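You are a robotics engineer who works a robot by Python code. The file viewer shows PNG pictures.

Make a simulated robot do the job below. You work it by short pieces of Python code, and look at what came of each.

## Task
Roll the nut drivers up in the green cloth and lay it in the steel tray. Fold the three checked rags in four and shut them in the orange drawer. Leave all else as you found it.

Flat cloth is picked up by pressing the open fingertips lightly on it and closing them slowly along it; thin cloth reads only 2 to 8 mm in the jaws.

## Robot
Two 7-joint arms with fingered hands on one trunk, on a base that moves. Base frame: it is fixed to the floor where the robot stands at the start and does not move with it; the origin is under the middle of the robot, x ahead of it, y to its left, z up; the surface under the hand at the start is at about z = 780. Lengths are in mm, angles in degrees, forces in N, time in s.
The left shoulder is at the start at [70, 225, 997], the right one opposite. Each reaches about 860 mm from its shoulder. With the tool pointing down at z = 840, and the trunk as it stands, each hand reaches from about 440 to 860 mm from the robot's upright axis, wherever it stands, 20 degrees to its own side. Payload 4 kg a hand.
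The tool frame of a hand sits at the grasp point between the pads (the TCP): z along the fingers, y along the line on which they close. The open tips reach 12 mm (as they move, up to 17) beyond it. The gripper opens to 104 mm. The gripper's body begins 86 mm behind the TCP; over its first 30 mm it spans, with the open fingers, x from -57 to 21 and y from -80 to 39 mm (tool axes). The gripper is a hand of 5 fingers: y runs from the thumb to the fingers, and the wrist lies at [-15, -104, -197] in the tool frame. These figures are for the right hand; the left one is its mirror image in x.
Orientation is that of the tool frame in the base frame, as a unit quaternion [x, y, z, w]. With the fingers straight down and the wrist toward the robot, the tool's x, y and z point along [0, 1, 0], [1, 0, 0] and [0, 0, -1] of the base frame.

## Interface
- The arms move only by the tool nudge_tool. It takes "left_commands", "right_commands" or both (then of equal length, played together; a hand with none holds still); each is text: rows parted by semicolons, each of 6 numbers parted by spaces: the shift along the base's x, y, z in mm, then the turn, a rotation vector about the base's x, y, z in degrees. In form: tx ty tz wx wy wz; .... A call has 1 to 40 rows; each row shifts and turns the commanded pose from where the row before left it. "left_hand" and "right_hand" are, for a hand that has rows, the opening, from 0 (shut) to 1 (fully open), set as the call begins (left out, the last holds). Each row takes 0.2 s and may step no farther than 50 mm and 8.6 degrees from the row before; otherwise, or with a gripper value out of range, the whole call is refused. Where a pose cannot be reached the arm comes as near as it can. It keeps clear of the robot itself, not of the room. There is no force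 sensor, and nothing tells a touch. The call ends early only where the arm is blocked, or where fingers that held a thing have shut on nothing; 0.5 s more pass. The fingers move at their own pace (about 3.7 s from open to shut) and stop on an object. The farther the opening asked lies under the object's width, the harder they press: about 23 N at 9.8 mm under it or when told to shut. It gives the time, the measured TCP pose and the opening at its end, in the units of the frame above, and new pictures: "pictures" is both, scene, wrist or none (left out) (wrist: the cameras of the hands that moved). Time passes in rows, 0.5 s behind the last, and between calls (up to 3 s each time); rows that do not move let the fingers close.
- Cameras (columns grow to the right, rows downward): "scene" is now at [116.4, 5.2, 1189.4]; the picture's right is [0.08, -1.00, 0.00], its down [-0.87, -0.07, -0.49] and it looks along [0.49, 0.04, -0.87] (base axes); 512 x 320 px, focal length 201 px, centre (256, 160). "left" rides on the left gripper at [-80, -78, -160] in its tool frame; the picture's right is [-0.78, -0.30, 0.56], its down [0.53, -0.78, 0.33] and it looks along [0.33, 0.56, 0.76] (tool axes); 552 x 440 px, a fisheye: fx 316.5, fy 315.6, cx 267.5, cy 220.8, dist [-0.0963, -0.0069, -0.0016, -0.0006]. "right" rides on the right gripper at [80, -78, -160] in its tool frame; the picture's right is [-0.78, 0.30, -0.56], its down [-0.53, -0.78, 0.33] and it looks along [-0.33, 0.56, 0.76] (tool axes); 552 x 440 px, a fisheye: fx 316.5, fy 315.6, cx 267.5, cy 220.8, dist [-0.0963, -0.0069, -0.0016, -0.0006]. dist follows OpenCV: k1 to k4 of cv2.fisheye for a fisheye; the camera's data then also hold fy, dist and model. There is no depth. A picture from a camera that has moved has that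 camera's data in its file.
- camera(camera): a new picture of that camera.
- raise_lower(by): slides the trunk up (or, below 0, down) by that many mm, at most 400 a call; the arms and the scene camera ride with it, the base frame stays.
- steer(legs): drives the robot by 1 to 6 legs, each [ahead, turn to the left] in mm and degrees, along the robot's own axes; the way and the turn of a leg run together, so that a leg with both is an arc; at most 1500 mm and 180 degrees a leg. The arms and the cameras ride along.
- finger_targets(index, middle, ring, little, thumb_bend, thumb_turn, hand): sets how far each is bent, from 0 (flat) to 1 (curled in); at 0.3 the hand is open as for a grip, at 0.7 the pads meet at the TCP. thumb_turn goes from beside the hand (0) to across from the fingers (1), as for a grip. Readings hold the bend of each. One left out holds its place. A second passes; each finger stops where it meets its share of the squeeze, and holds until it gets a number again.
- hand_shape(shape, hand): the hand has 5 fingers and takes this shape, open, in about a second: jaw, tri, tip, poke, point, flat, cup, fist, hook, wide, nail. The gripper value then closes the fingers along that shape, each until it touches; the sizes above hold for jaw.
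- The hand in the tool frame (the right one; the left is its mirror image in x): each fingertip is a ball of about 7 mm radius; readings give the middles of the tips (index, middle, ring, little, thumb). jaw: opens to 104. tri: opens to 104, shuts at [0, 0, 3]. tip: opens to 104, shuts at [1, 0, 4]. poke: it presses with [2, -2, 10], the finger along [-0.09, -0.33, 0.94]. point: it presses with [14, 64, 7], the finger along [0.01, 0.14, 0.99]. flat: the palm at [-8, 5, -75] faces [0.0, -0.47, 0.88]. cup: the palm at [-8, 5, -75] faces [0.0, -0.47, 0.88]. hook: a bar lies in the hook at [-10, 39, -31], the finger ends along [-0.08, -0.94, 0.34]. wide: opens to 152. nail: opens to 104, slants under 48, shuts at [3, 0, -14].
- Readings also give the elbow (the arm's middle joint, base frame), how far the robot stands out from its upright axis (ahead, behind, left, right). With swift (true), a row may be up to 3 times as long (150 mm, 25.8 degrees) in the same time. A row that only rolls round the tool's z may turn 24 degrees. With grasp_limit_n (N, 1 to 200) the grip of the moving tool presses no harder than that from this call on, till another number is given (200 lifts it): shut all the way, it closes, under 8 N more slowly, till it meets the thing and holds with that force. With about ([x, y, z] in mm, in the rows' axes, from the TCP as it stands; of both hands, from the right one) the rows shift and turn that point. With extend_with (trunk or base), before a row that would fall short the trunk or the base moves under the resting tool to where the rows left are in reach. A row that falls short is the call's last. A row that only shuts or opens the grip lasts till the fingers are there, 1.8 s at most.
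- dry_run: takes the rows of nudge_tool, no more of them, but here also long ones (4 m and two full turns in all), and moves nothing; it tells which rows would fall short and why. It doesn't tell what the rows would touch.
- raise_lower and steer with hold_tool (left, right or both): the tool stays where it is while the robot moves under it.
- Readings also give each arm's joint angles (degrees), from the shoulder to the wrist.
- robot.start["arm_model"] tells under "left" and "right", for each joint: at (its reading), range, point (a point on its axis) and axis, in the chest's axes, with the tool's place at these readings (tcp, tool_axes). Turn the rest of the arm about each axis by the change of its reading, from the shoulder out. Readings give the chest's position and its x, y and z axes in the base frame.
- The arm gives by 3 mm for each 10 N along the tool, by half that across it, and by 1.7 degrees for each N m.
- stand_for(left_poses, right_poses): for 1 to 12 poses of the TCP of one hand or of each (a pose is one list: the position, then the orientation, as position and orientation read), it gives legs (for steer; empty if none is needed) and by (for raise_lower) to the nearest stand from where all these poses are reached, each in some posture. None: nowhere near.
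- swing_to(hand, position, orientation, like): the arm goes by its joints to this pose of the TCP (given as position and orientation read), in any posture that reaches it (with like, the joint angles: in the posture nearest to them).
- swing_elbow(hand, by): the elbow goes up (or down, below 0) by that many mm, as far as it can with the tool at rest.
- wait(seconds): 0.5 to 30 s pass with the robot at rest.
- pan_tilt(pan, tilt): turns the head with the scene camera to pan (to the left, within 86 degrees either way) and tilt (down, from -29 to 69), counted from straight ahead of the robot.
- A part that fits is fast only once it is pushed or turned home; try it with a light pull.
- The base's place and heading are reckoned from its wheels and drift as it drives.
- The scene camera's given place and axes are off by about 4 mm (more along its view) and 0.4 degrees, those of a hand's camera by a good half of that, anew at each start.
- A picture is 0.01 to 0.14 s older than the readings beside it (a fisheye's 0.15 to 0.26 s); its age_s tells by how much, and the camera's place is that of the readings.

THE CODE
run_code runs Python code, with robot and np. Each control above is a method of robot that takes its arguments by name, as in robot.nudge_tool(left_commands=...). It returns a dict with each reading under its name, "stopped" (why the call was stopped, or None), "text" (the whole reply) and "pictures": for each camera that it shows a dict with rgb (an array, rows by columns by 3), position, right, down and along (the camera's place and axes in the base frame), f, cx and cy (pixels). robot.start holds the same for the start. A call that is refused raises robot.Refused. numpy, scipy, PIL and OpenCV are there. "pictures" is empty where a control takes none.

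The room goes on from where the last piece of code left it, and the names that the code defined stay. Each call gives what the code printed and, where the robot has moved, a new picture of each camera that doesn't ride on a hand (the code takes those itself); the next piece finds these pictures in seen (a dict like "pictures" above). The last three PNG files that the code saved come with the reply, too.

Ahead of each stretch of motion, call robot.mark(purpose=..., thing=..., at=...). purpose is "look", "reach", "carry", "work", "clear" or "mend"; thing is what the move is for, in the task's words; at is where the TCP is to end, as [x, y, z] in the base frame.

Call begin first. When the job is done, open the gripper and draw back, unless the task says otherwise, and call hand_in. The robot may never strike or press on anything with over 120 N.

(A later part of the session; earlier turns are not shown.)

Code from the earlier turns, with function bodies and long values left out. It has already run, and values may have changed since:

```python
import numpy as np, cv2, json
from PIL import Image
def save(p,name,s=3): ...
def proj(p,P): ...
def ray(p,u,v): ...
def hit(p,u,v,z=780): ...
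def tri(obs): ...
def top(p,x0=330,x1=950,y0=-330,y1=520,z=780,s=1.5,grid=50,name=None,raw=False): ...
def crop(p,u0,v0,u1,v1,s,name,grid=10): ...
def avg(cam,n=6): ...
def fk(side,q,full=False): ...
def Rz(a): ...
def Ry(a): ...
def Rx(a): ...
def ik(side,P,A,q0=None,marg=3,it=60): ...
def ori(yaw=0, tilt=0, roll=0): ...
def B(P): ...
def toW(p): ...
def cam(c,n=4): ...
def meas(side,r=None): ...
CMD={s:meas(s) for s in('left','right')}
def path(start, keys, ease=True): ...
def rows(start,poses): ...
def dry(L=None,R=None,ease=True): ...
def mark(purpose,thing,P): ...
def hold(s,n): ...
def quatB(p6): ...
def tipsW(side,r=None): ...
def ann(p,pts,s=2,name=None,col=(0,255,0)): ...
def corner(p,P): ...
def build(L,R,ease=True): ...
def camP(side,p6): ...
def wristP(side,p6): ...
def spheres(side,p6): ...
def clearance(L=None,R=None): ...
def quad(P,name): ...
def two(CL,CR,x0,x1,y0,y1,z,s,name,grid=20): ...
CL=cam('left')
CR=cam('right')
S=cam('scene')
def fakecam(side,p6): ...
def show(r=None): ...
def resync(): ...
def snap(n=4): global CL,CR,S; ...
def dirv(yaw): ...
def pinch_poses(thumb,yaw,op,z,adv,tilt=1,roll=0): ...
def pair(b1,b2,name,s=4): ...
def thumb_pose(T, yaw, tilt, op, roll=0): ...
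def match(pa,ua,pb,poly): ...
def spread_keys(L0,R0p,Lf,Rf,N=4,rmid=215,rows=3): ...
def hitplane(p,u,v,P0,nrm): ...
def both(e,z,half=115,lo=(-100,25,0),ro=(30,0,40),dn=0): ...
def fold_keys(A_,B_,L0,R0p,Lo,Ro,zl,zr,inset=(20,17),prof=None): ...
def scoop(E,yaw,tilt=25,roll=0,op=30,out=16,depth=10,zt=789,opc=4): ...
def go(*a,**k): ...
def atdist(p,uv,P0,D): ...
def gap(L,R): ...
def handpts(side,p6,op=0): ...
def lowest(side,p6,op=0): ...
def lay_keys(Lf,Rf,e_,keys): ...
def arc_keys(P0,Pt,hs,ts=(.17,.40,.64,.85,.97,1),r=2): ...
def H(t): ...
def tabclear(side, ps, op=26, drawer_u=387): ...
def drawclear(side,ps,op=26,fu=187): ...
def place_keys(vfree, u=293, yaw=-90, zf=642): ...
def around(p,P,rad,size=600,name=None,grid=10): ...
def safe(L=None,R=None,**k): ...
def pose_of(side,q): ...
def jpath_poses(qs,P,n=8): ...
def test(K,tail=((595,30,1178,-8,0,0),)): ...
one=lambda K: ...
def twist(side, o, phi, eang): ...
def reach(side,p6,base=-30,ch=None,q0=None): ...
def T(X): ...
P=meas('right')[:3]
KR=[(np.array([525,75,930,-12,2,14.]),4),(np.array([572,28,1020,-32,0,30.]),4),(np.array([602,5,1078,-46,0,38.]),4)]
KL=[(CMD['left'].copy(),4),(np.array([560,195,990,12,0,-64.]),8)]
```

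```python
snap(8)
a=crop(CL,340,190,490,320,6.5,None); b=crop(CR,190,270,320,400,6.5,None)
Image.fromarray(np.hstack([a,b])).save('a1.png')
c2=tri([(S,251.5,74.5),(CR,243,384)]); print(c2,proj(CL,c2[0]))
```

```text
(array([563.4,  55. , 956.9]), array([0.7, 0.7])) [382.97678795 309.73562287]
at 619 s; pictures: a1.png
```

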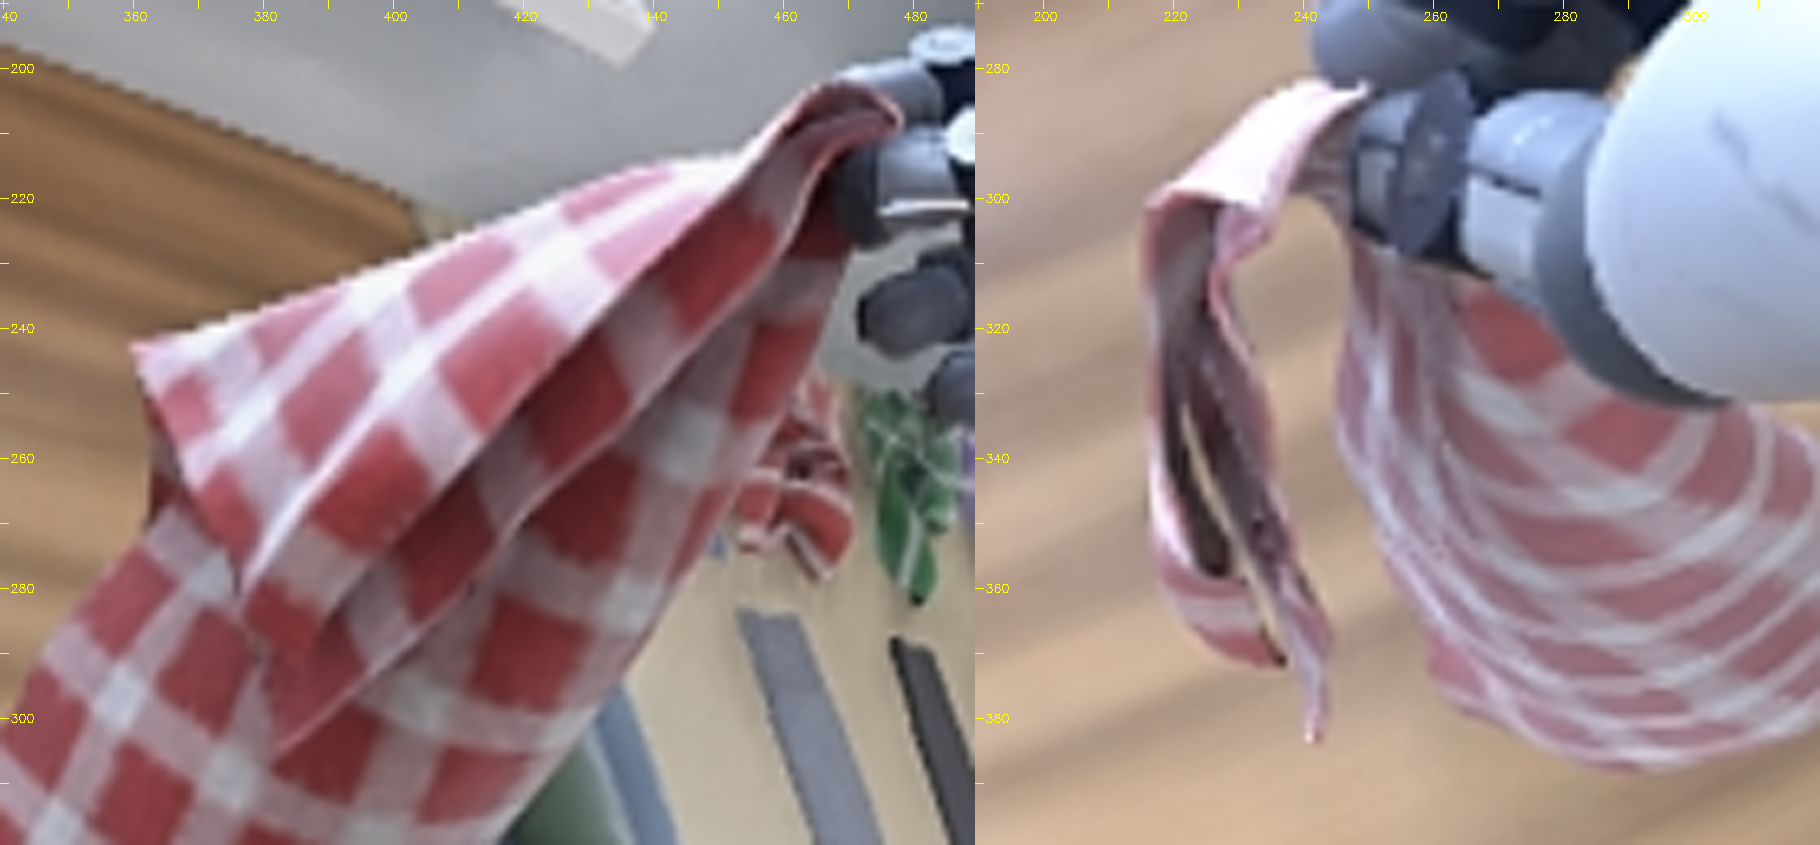

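```python
print('inner corner',tri([(CL,382,305.5),(CR,241.5,384),(S,251.5,74.5)]))
print('outer corner',tri([(CL,386,292),(CR,237,372)]))
ei=[(241.5,384),(244,367),(239,352),(234,338),(233,326),(226,314),(233,304)]
eo=[(237,372),(231,361),(223,357),(219,340),(216,320),(216,302)]
for a in [(395,294),(410,281),(420,269),(435,255),(450,238)]: m_=match(CL,a,CR,ei); print('in',a,m_[0],m_[1],proj(S,m_[0]).round(1))
for a in [(392,283),(402,270),(415,255),(430,238),(445,223)]: m_=match(CL,a,CR,eo); print('out',a,m_[0],m_[1],proj(S,m_[0]).round(1))
lo=[(237,372),(226,369),(219,361),(216,348),(217,335),(220,320)]
for a in [(377,282),(372,268),(366,255),(360,243)]: m_=match(CL,a,CR,lo); print('low',a,m_[0],m_[1],proj(S,m_[0]).round(1))
```

```text
inner corner (array([565.5,  55.8, 956.7]), array([2.4, 1.4, 1.2]))
outer corner (array([576.8,  53.7, 966. ]), array([1.5, 1.5]))
in (395, 294) [574.1  46.4 970.4] 0.0 [255.2  67.8]
in (410, 281) [576.5  43.9 990.6] 0.1 [256.1  60.5]
in (420, 269) [ 580.8   42.3 1005.1] 0.1 [256.9  54.3]
in (435, 255) [ 582.8   40.9 1025.5] 0.1 [257.5  46.2]
in (450, 238) [ 587.2   38.2 1046.4] 0.0 [258.8  36.7]
out (392, 283) [583.   52.7 975.5] 0.1 [253.1  63.9]
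out (402, 270) [586.1  55.2 993.2] 0.1 [252.2  57.1]
out (415, 255) [ 590.7   53.1 1011.5] 0.0 [253.   49.5]
out (430, 238) [ 596.2   48.8 1031.6] 0.0 [254.8  40.5]
out (445, 223) [ 599.2   44.9 1051.2] 0.0 [256.5  31.8]
low (377, 282) [589.2  62.5 965.7] 0.1 [249.9  65.5]
low (372, 268) [607.9  59.5 963. ] 0.1 [251.6  62.2]
low (366, 255) [636.6  44.  949.4] 0.1 [257.7  60.5]
low (360, 243) [643.8  47.3 949.4] 7.5 [256.8  59. ]
at 619 s; pictures: none, as the robot has not moved
```

```python
W0=np.array([545,120,995,36,0,-68.]); W1=np.array([558,66,992,52,0,-71.]); G=np.array([599.5,56,985,55,0,-72.])
for k in (W0,W1,G): print(reach('left',k)[:2],gap(k,CMD['right']))
mark('reach','red checked rag',G)
safe([(W0,4),(W1,4),(G,5)],lh=44)
snap(6)
Image.fromarray(np.hstack([around(CL,G[:3],65,620),around(CR,G[:3],65,620),around(S,G[:3],80,620)])).save('a1.png')
```

```text
(np.float64(0.0), [70.0, 58.0, -83.0, 127.0, 5.0, -56.0, 156.0]) 129.0
(np.float64(0.0), [63.0, 37.0, -79.0, 123.0, -5.0, -86.0, 160.0]) 66.0
(np.float64(0.0), [60.0, 31.0, -75.0, 113.0, -8.0, -83.0, 158.0]) 46.0
t 621.8 stopped None chest z 1135.7
  left [598.8, 55.9, 985.3, 54.8, 0.3, -72.0] err [-0.7, -0.1, 0.3, -0.2, 0.3, 0.0] w 44.0 q [43, 24, -56, 114, -16, -80, 141] elb [260, 344, 919]
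  right [601.3, 5.4, 1078.4, -45.8, 0.3, 38.0] err [-0.7, 0.4, 0.4, 0.2, 0.3, 0.0] w 0.0 q [80, 13, -62, 97, 29, -104, 119] elb [364, -283, 1088]
at 622 s; pictures: scene, a1.png
```

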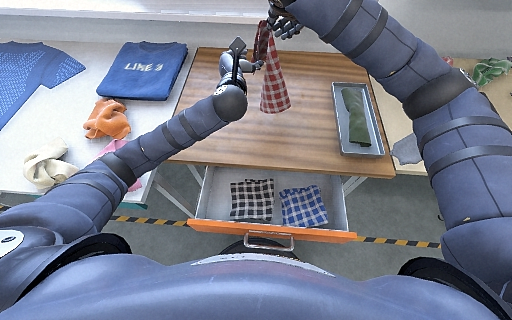

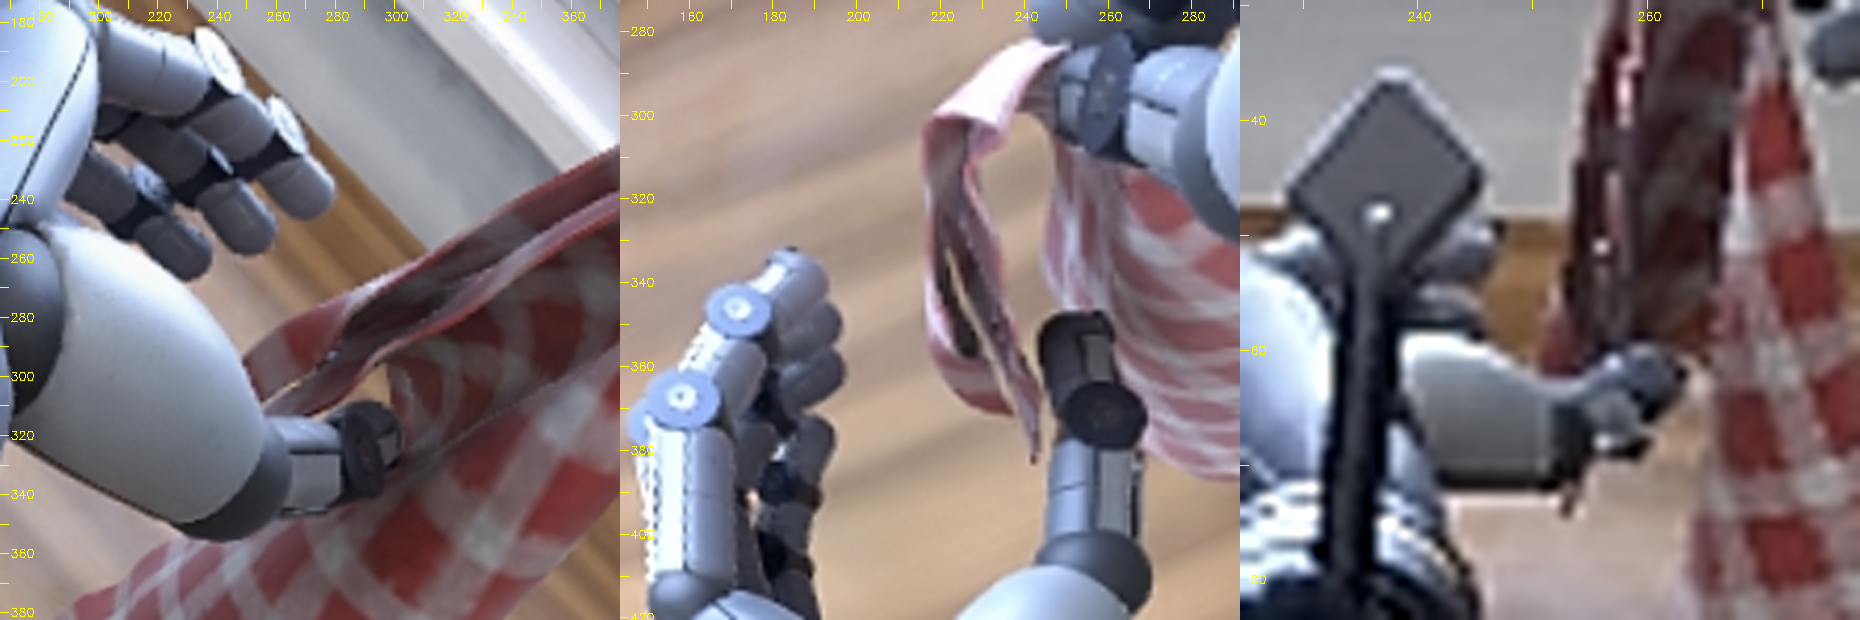

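```python
m=meas('left'); A=ori(*m[3:]); T=lambda X:(A.T@(np.array(X)-m[:3])).round(1)
for X in [(577,54,966),(583,53,975),(586,55,993),(591,53,1011),(589,62,966),(608,59.5,963),(565.5,55.8,957),(574,46,970),(576.5,44,990),(581,42,1005)]: print(X,T(X),proj(CL,np.array(X)).round())
crop(CL,230,220,370,350,6,'a1.png');
```

```text
(577, 54, 966) [ 23.5 -14.2 -10. ] [241. 313.]
(583, 53, 975) [ 13.2 -11.5  -7.5] [254. 303.]
(586, 55, 993) [ -4.3  -8.1 -11.9] [272. 284.]
(591, 53, 1011) [-23.   -6.7 -12.4] [297. 266.]
(589, 62, 966) [21.9 -0.8 -5. ] [242. 294.]
(608, 59.5, 963) [19.6  8.1 12.1] [256. 285.]
(565.5, 55.8, 957) [ 35.2 -19.4 -17.1] [221. 326.]
(574, 46, 970) [ 19.  -22.5  -9.2] [251. 322.]
(576.5, 44, 990) [ -1.1 -22.6 -12.3] [274. 308.]
(581, 42, 1005) [-16.8 -21.5 -12.4] [297. 294.]
at 622 s; pictures: a1.png
```

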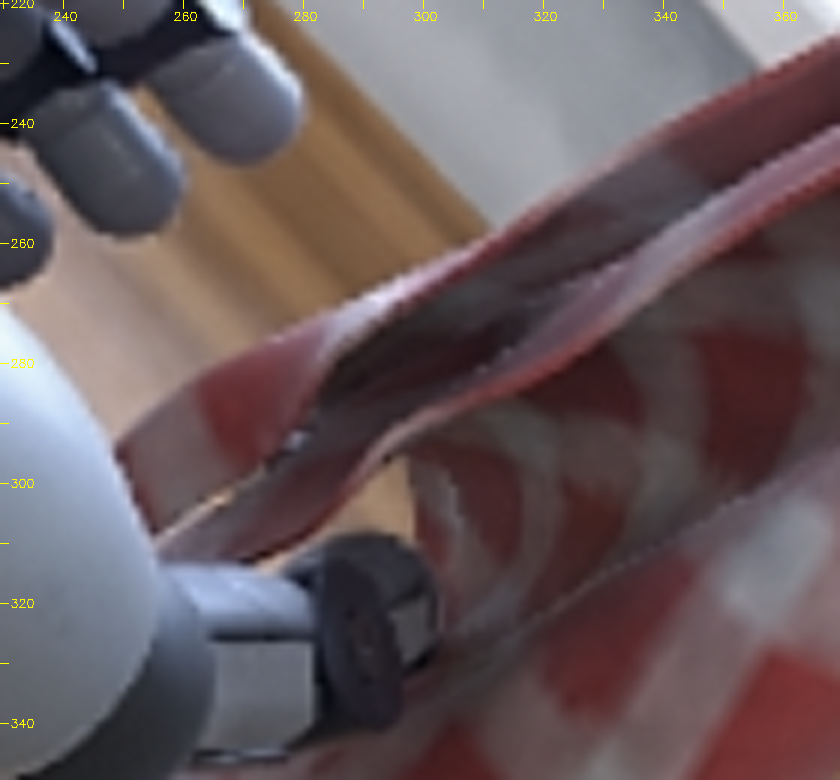

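```python
G4=CMD['left'].copy(); G4[:3]+=A@np.array([0,-6,5]); print(G4,gap(G4,CMD['right']))
mark('reach','red checked rag',G4)
safe([(G4,2),(G4,8)],lh=0,grasp_limit_n=14)
snap(6)
a=crop(CL,200,190,340,330,6,None); b=crop(CR,170,270,290,390,7,None)
Image.fromarray(np.hstack([a,b])).save('a1.png')
```

```text
[599.93554373  48.36270175 983.42457081  55.           0.
 -72.        ] 41.0
t 624.2 stopped None chest z 1135.6
  left [599.4, 48.4, 983.6, 54.8, 0.3, -72.0] err [-0.5, 0.1, 0.2, -0.2, 0.3, 0.0] w 0.0 q [43, 23, -56, 113, -17, -80, 141] elb [262, 338, 917]
  right [601.3, 5.4, 1078.3, -45.8, 0.3, 38.0] err [-0.7, 0.4, 0.3, 0.2, 0.3, 0.0] w 0.0 q [80, 13, -62, 97, 29, -104, 119] elb [364, -283, 1087]
at 625 s; pictures: scene, a1.png
```

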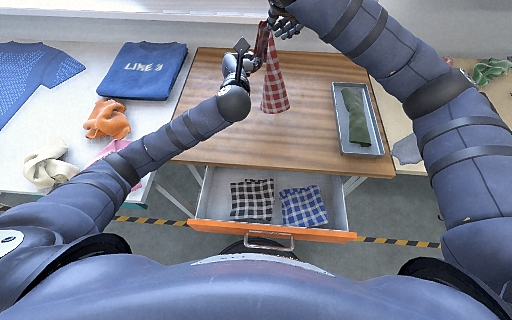

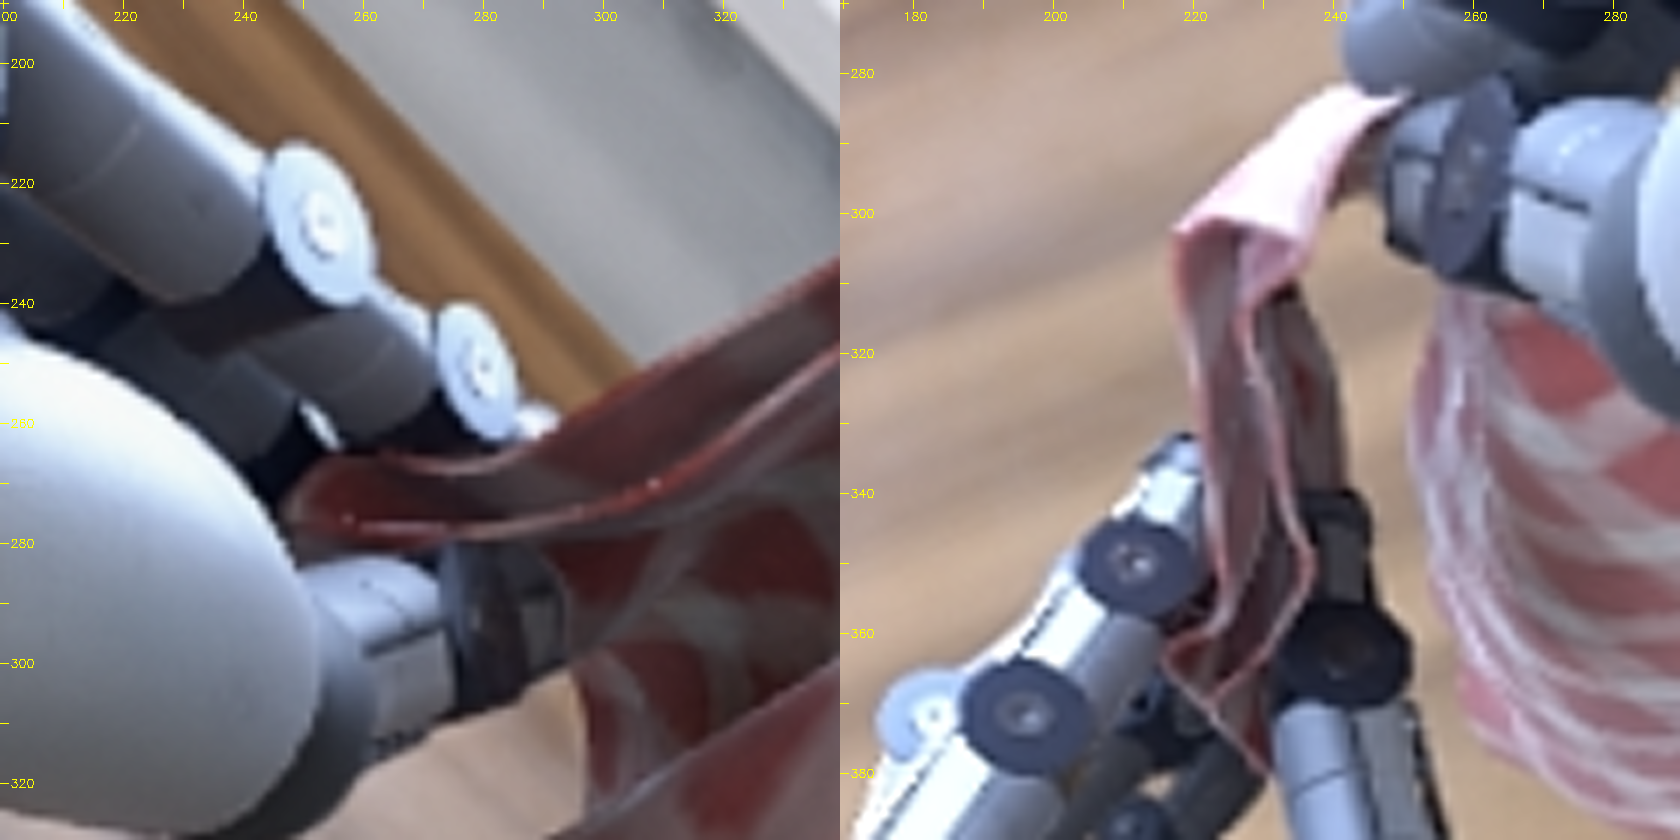

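```python
resync()
L0=CMD['left'].copy(); R0p=CMD['right'].copy()
Lf=np.array([628,66,1076,-6,0,-14.]); Rf=np.array([628,-38,1069,0,0,60.])
KL,KR=spread_keys(L0,R0p,Lf,Rf,N=4,rmid=100,rows=3)
print(clearance(KL,KR))
mark('work','red checked rag',Lf)
safe(KL,KR)
```

```text
[44, 56, 71, 74, 77, 83, 90, 98, 100, 98, 95, 94]
t 627.7 stopped None chest z 1134.9
  left [627.3, 65.6, 1076.7, -5.8, -0.0, -14.2] err [-0.7, -0.4, 0.7, 0.2, -0.0, -0.2] w 0.0 q [85, 24, -58, 81, 62, -84, 48] elb [349, 344, 1118]
  right [627.9, -38.1, 1069.5, -0.2, -0.1, 60.0] err [-0.1, -0.1, 0.5, -0.2, -0.1, 0.0] w 0.0 q [65, 34, -47, 90, 74, -50, 64] elb [304, -395, 1026]
at 628 s; pictures: scene
```

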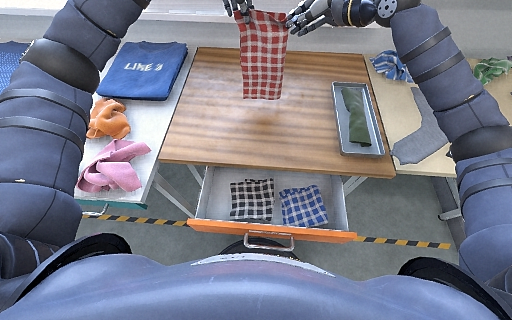

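```python
snap(6)
Image.fromarray(np.hstack([ann(CL,[],1.5),ann(CR,[],1.5)])).save('a1.png')
crop(S,200,0,330,130,7,'a2.png');
```

```text
at 629 s; pictures: a1.png, a2.png
```

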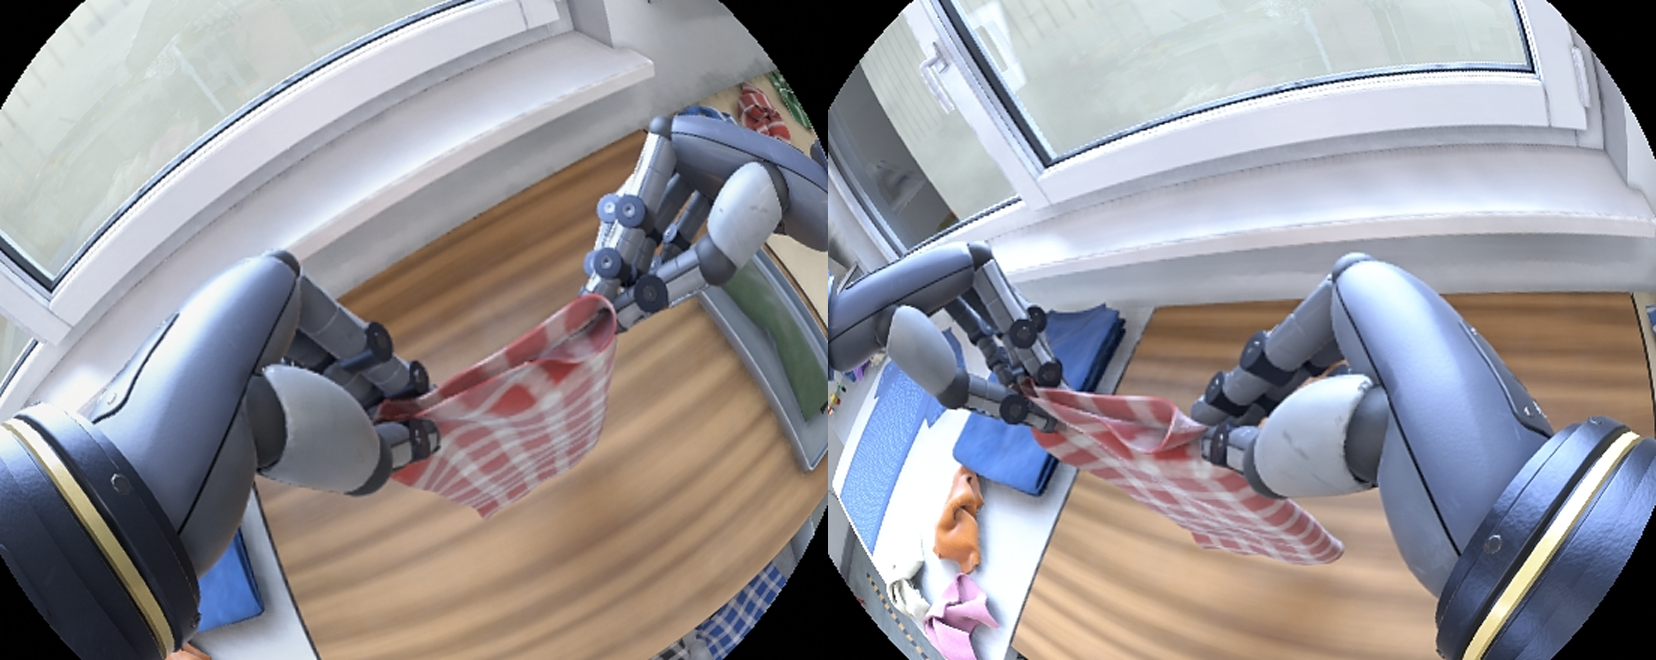

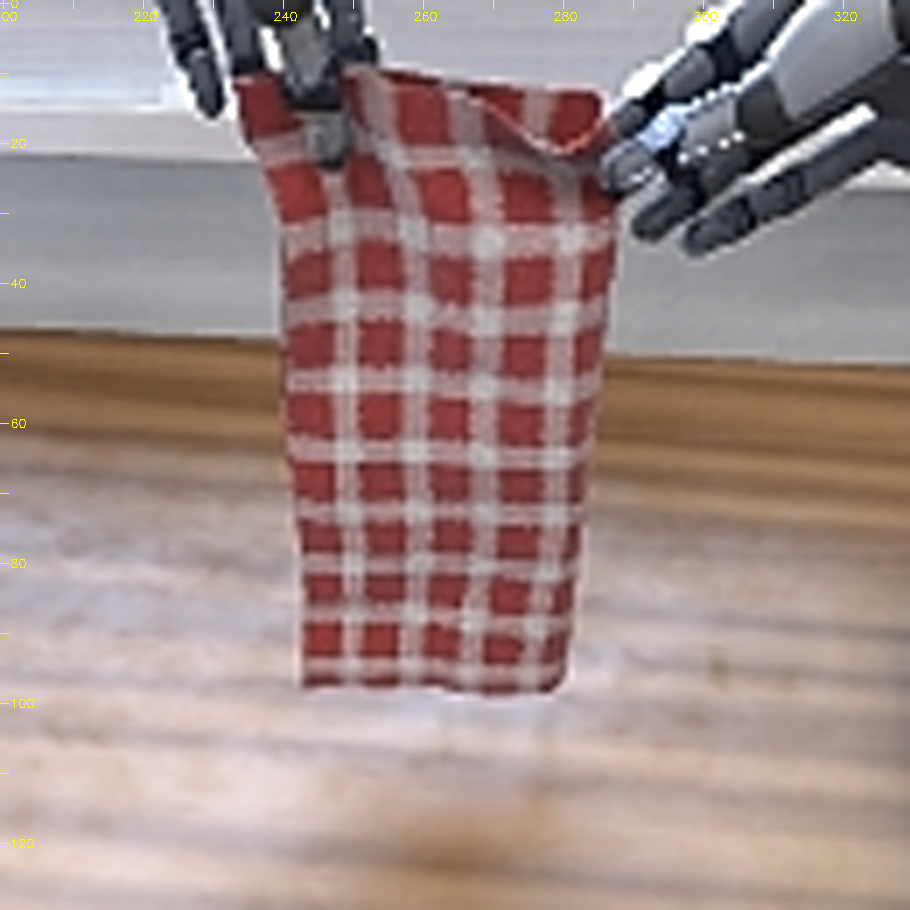

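```python
print(tri([(S,242.5,98),(CL,323,345)]),tri([(S,280,97),(CL,395,300),(CR,343,368)]))
Lk=[((662,66,1060,-6,6,-14),3),((652,66,1036,-6,10,-14),2),((606,66,1019,-6,10,-14),2),((556,66,984,-8,8,-14),3),((498,66,930,-10,4,-14),3),((448,66,896,-12,0,-14),4)]
KL=[(np.array(p,float),n) for p,n in Lk]
KR=[(np.array([p[0],-38,p[2]-dz,0,p[4],60.]),n) for (p,n),dz in zip(Lk,(7,7,7,7,8,9))]
mark('work','red checked rag',KL[-1][0])
safe(KL,KR)
snap(5)
two(CL,CR,400,720,-140,200,783,2.3,'a1.png')
crop(S,200,60,340,180,7,'a2.png');
```

```text
(array([618.1,  92.3, 816.9]), array([2.8, 2.8])) (array([625.4, -34.4, 820.3]), array([3.4, 8.3, 5.7]))
t 633.2 stopped None chest z 1135.1
  left [447.4, 65.6, 896.2, -11.8, -0.0, -14.2] err [-0.6, -0.4, 0.2, 0.2, -0.0, -0.2] w 0.0 q [59, 43, -65, 125, 45, -76, 68] elb [263, 435, 1012]
  right [448.4, -38.1, 887.5, -0.1, -0.1, 59.9] err [0.4, -0.1, 0.5, -0.1, -0.1, -0.1] w 0.0 q [24, 46, -43, 123, 43, -36, 79] elb [151, -455, 924]
at 633 s; pictures: scene, a1.png, a2.png
```

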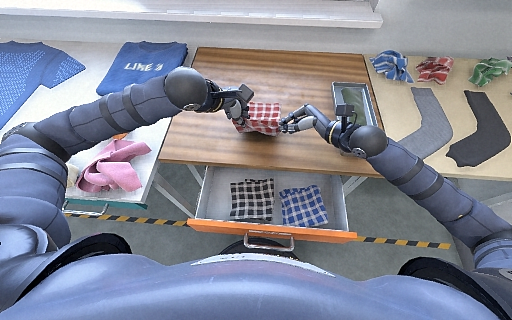

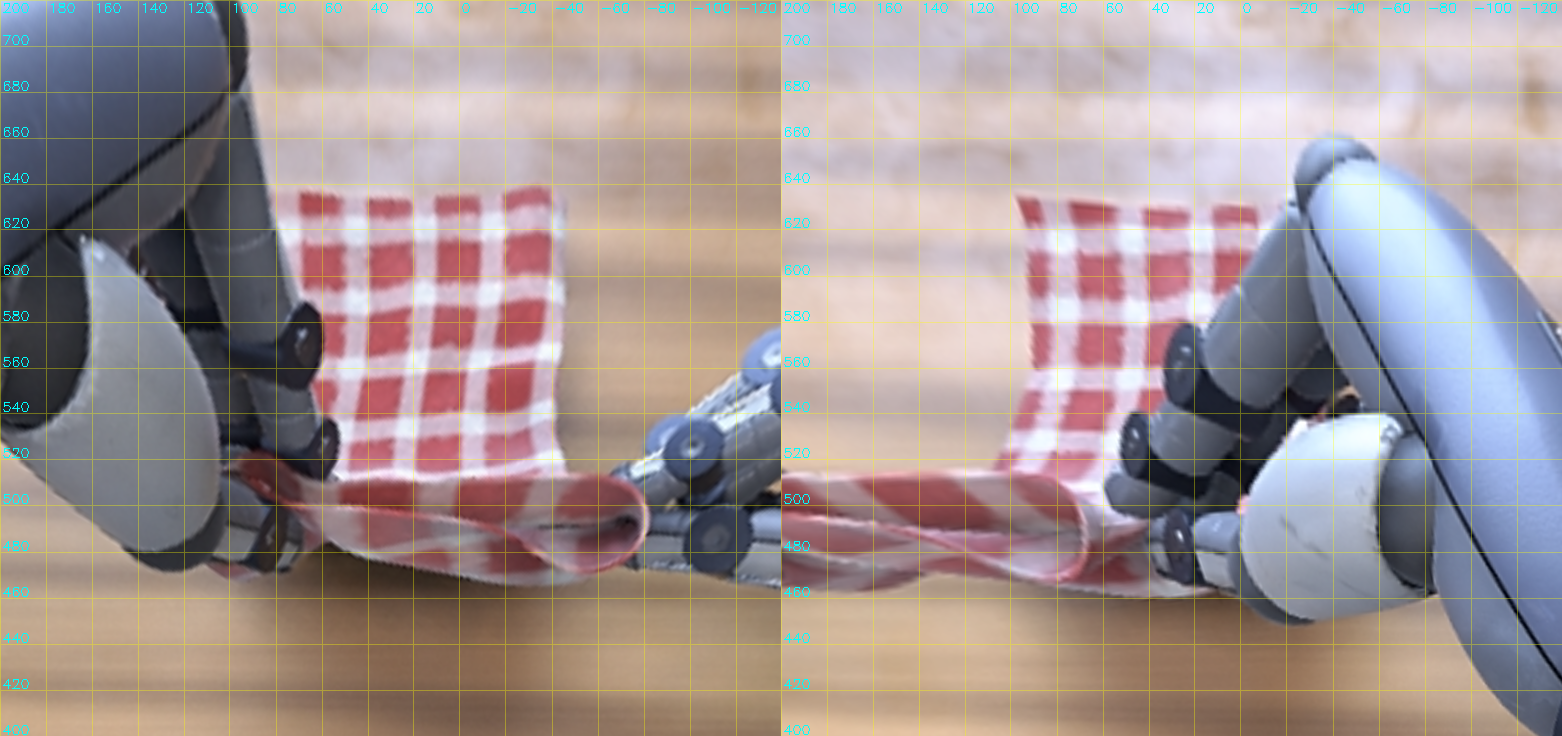

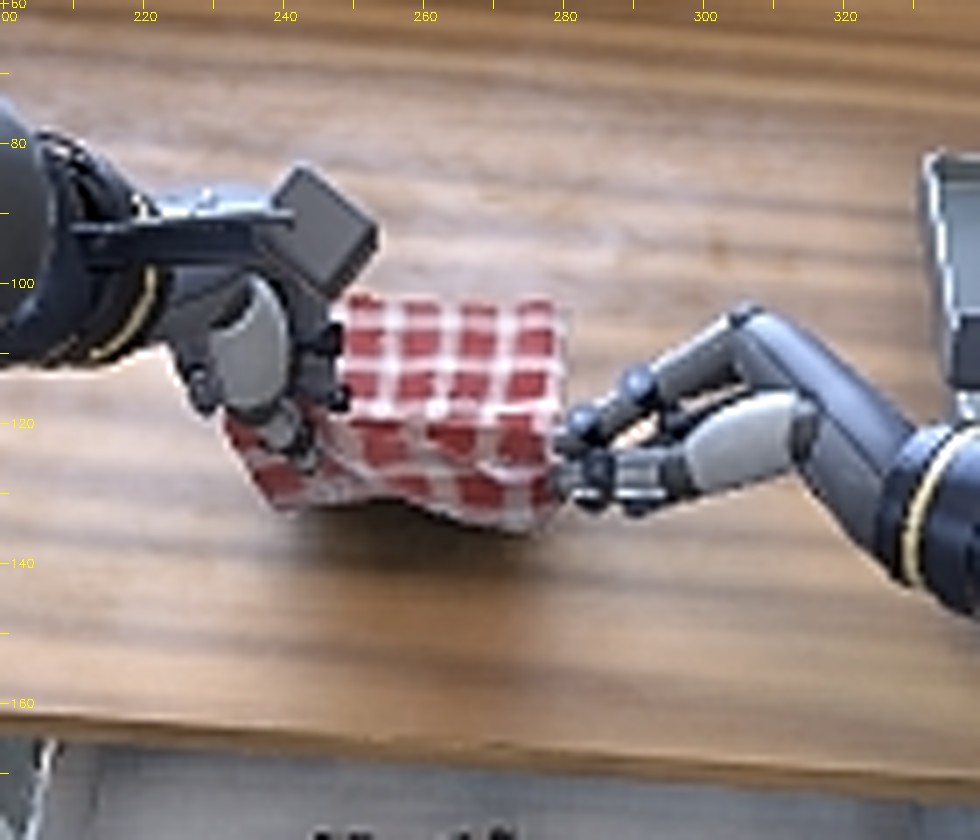

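```python
L0=CMD['left'].copy(); R0p=CMD['right'].copy()
Lt=(623,65,807,-8,-25,-14); Rt=(603,-36,819,0,-30,42)
KL=arc_keys(L0,Lt,(112,106,90,64,40,27)); KR=arc_keys(R0p,Rt,(104,99,87,66,48,39))
for a,b in zip(KL,KR): print(np.linalg.norm(a[0][:3]-b[0][:3]).round(1),gap(a[0],b[0]),end=' | ')
mark('work','red checked rag',Lt)
safe(KL,KR)
snap(5)
two(CL,CR,440,700,-100,170,792,2.8,'a1.png')
```

```text
103.9 91.0 | 103.3 89.0 | 102.9 79.0 | 102.9 64.0 | 103.2 56.0 | 103.7 54.0 | t 636.0 stopped None chest z 1134.5
  left [622.7, 64.1, 807.5, -8.2, -25.2, -14.3] err [-0.3, -0.9, 0.5, -0.2, -0.2, -0.3] w 0.0 q [69, 13, -66, 51, 68, -75, 32] elb [348, 283, 1026]
  right [603.4, -35.4, 819.7, -0.3, -29.9, 41.7] err [0.4, 0.6, 0.7, -0.3, 0.1, -0.3] w 0.0 q [57, 22, -55, 66, 74, -66, 54] elb [312, -333, 976]
at 636 s; pictures: scene, a1.png
```

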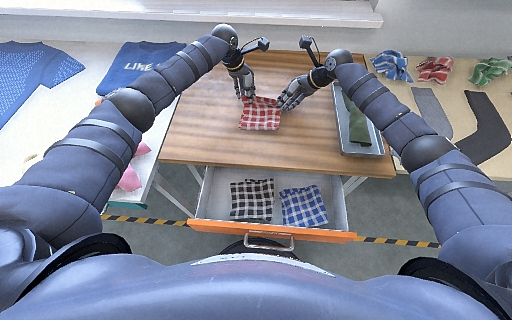

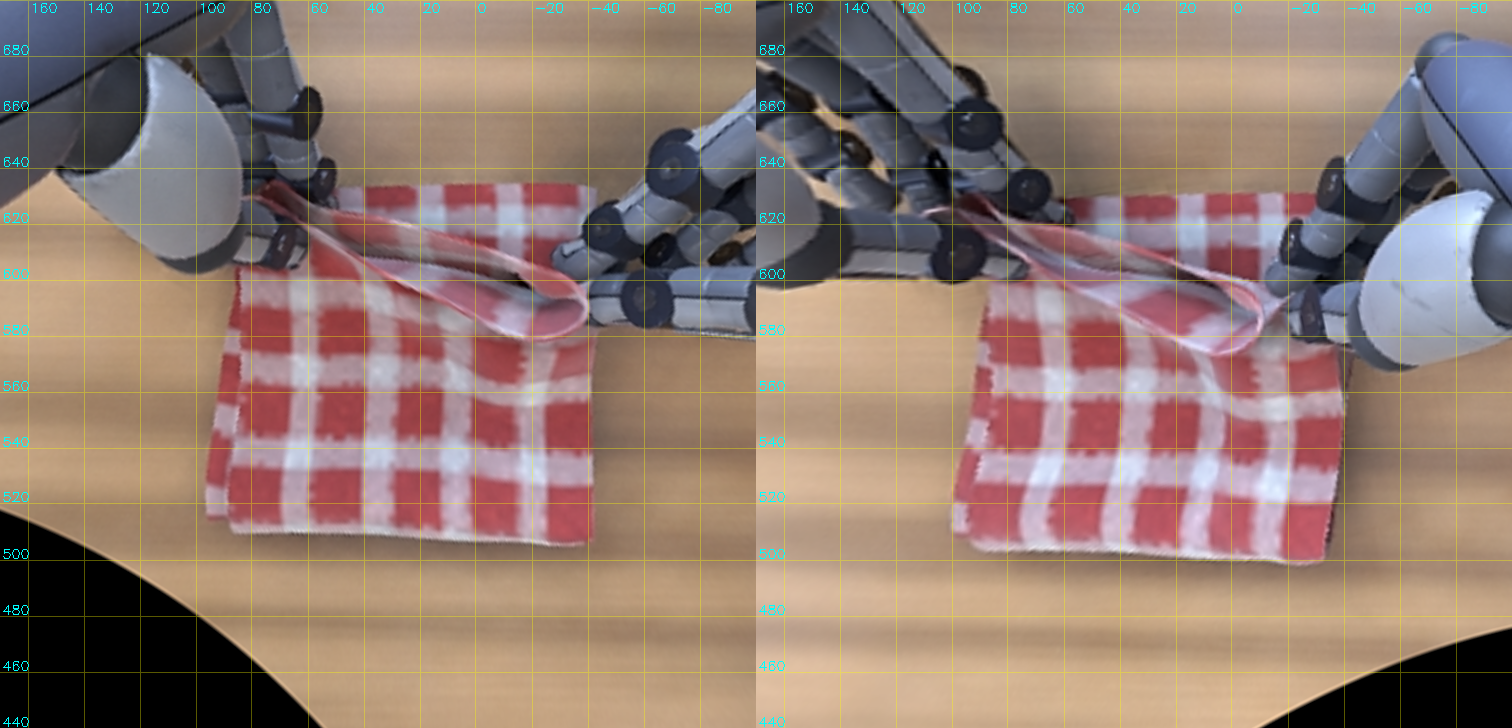

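```python
L0=CMD['left'].copy(); R0p=CMD['right'].copy()
P0,P1=pinch_poses((504-16,26),0,46,794.5,19,tilt=5)
KL=[(L0+[5,1,2,0,0,0],3),(L0+[24,4,8,0,0,0],2),(L0+[32,8,48,0,6,2],3),(np.array([580,50,875,0,-4,-4.]),4),(P0+[0,0,45,0,0,0],4)]
KR=[(R0p+[5,-2,1,0,0,0],3),(R0p+[26,-10,8,0,0,0],2),(R0p+[32,-55,52,0,6,0],3),(np.array([570,-155,915,5,-10,36.]),4),(np.array([510,-205,930,14,0,30.]),4)]
print(clearance(KL,KR))
mark('clear','red checked rag',KL[-1][0])
safe(KL,KR,lh=32,rh=28)
snap(5)
two(CL,CR,440,700,-100,170,792,2.8,'a1.png')
around(CR,(570,30,790),130,750,'a2.png');
```

```text
[55, 56, 57, 61, 68, 80, 98, 114, 123, 124, 122, 123, 129, 139, 141, 143]
t 639.6 stopped None chest z 1134.4
  left [517.9, 25.4, 840.0, 0.4, 4.8, -0.5] err [-0.6, -0.6, 0.5, 0.4, -0.2, -0.5] w 32.6 q [66, 24, -81, 107, 27, -87, 80] elb [325, 343, 1011]
  right [510.2, -204.6, 931.1, 13.8, 0.3, 29.7] err [0.2, 0.4, 1.1, -0.2, 0.3, -0.3] w 28.9 q [47, 60, -43, 108, 82, -58, 32] elb [181, -505, 1026]
at 640 s; pictures: scene, a1.png, a2.png
```

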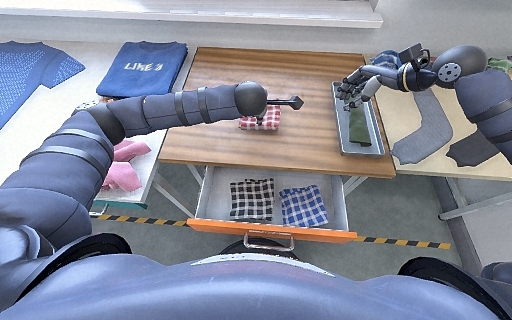

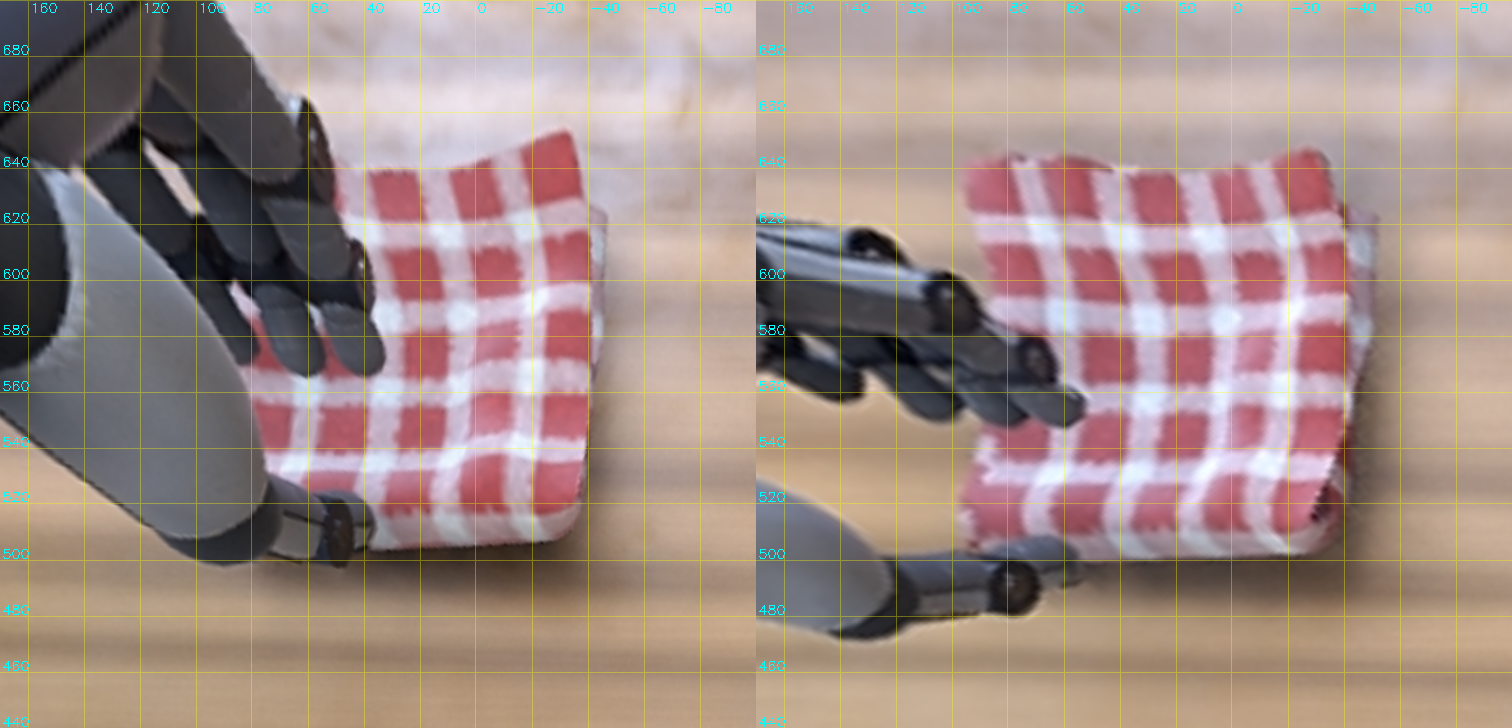

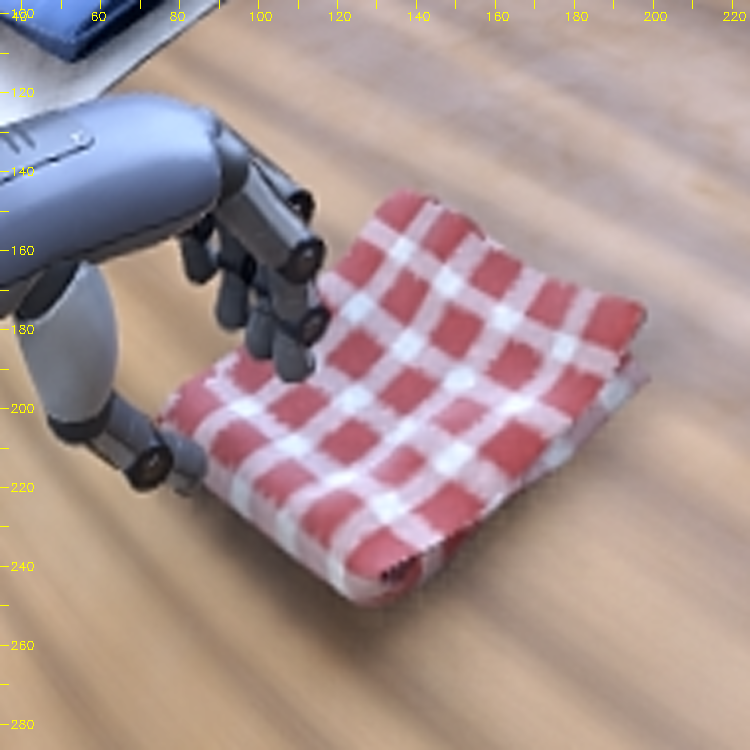

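```python
P0,P1=pinch_poses((501-16,24),0,46,794.5,19,tilt=5)
mark('reach','red checked rag',P1)
safe([(P0,4)],lh=46)
safe([(P1,8),(P1,2)],lh=0,grasp_limit_n=14,ease=False)
snap(5)
Image.fromarray(np.hstack([around(CL,P1[:3]+[25,0,0],100,750),around(CR,P1[:3]+[25,0,0],110,750)])).save('a1.png')
```

```text
t 640.7 stopped None chest z 1134.8
  left [515.4, 23.6, 794.4, 0.3, 4.6, -0.5] err [-0.1, -0.4, -0.1, 0.3, -0.4, -0.5] w 44.8 q [62, 24, -85, 104, 23, -82, 82] elb [317, 340, 993]
  right [510.4, -204.8, 930.9, 13.6, 0.2, 29.7] err [0.4, 0.2, 0.9, -0.4, 0.2, -0.3] w 28.9 q [48, 61, -44, 108, 82, -58, 32] elb [182, -506, 1030]
t 643.3 stopped None chest z 1134.8
  left [534.4, 23.7, 795.5, 0.3, 4.7, -0.4] err [-0.1, -0.3, 1.0, 0.3, -0.3, -0.4] w 0.0 q [63, 23, -84, 100, 24, -80, 80] elb [320, 336, 996]
  right [510.2, -204.7, 930.9, 13.6, 0.2, 29.7] err [0.2, 0.3, 0.9, -0.4, 0.2, -0.3] w 28.9 q [48, 61, -44, 108, 82, -58, 32] elb [182, -506, 1029]
at 644 s; pictures: scene, a1.png
```

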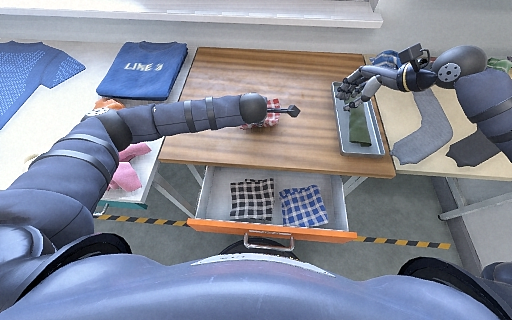

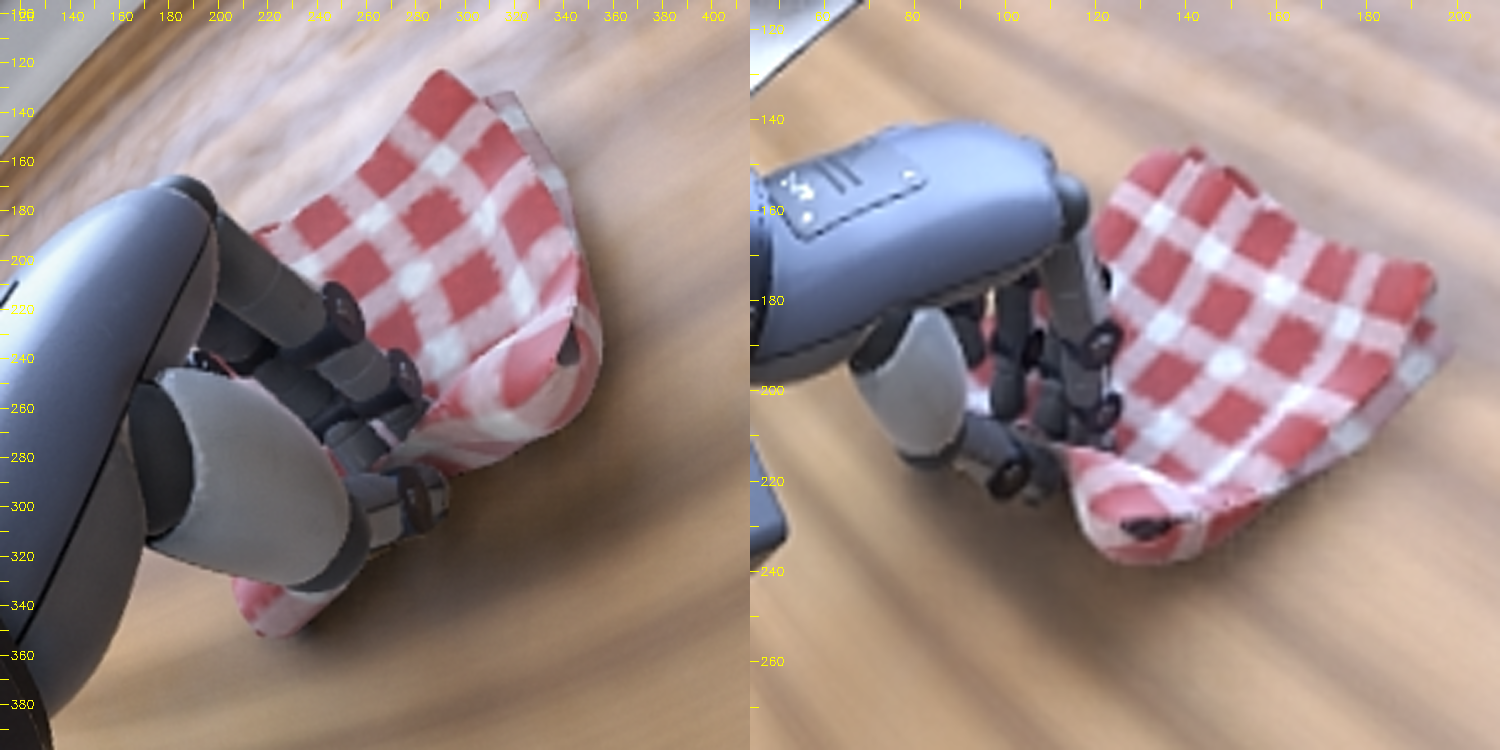

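```python
KL=[(np.array([538,24,828,0,5,0.]),3),(np.array([532,38,905,-8,2,0.]),4),(np.array([425,95,930,-45,-4,0.]),6),(np.array([312,135,895,-84,-12,0.]),6),(np.array([300,140,815,-90,-22,0.]),4)]
mark('carry','red checked rag',(300,22,686))
safe(KL)
```

```text
t 648.6 stopped None chest z 1135.0
  left [299.4, 139.8, 815.6, -90.1, -22.2, -0.3] err [-0.6, -0.2, 0.6, -0.1, -0.2, -0.3] w 0.0 q [65, 50, -84, 132, 72, -76, -9] elb [247, 465, 1041]
  right [510.4, -204.5, 931.0, 13.6, 0.2, 29.7] err [0.4, 0.5, 1.0, -0.4, 0.2, -0.3] w 28.9 q [48, 61, -44, 108, 82, -58, 32] elb [182, -506, 1030]
at 649 s; pictures: scene
```

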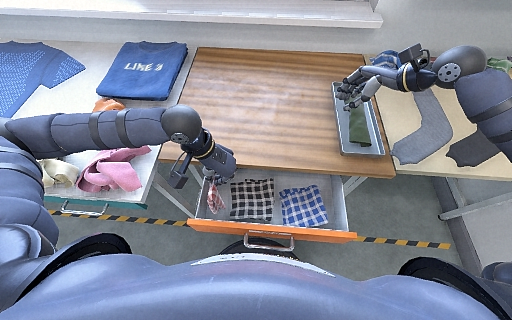

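```python
snap(8)
Image.fromarray(np.hstack([crop(CL,180,180,460,440,3,None),crop(S,180,150,265,228,10,None)])).save('a1.png')
```

```text
at 650 s; pictures: a1.png
```

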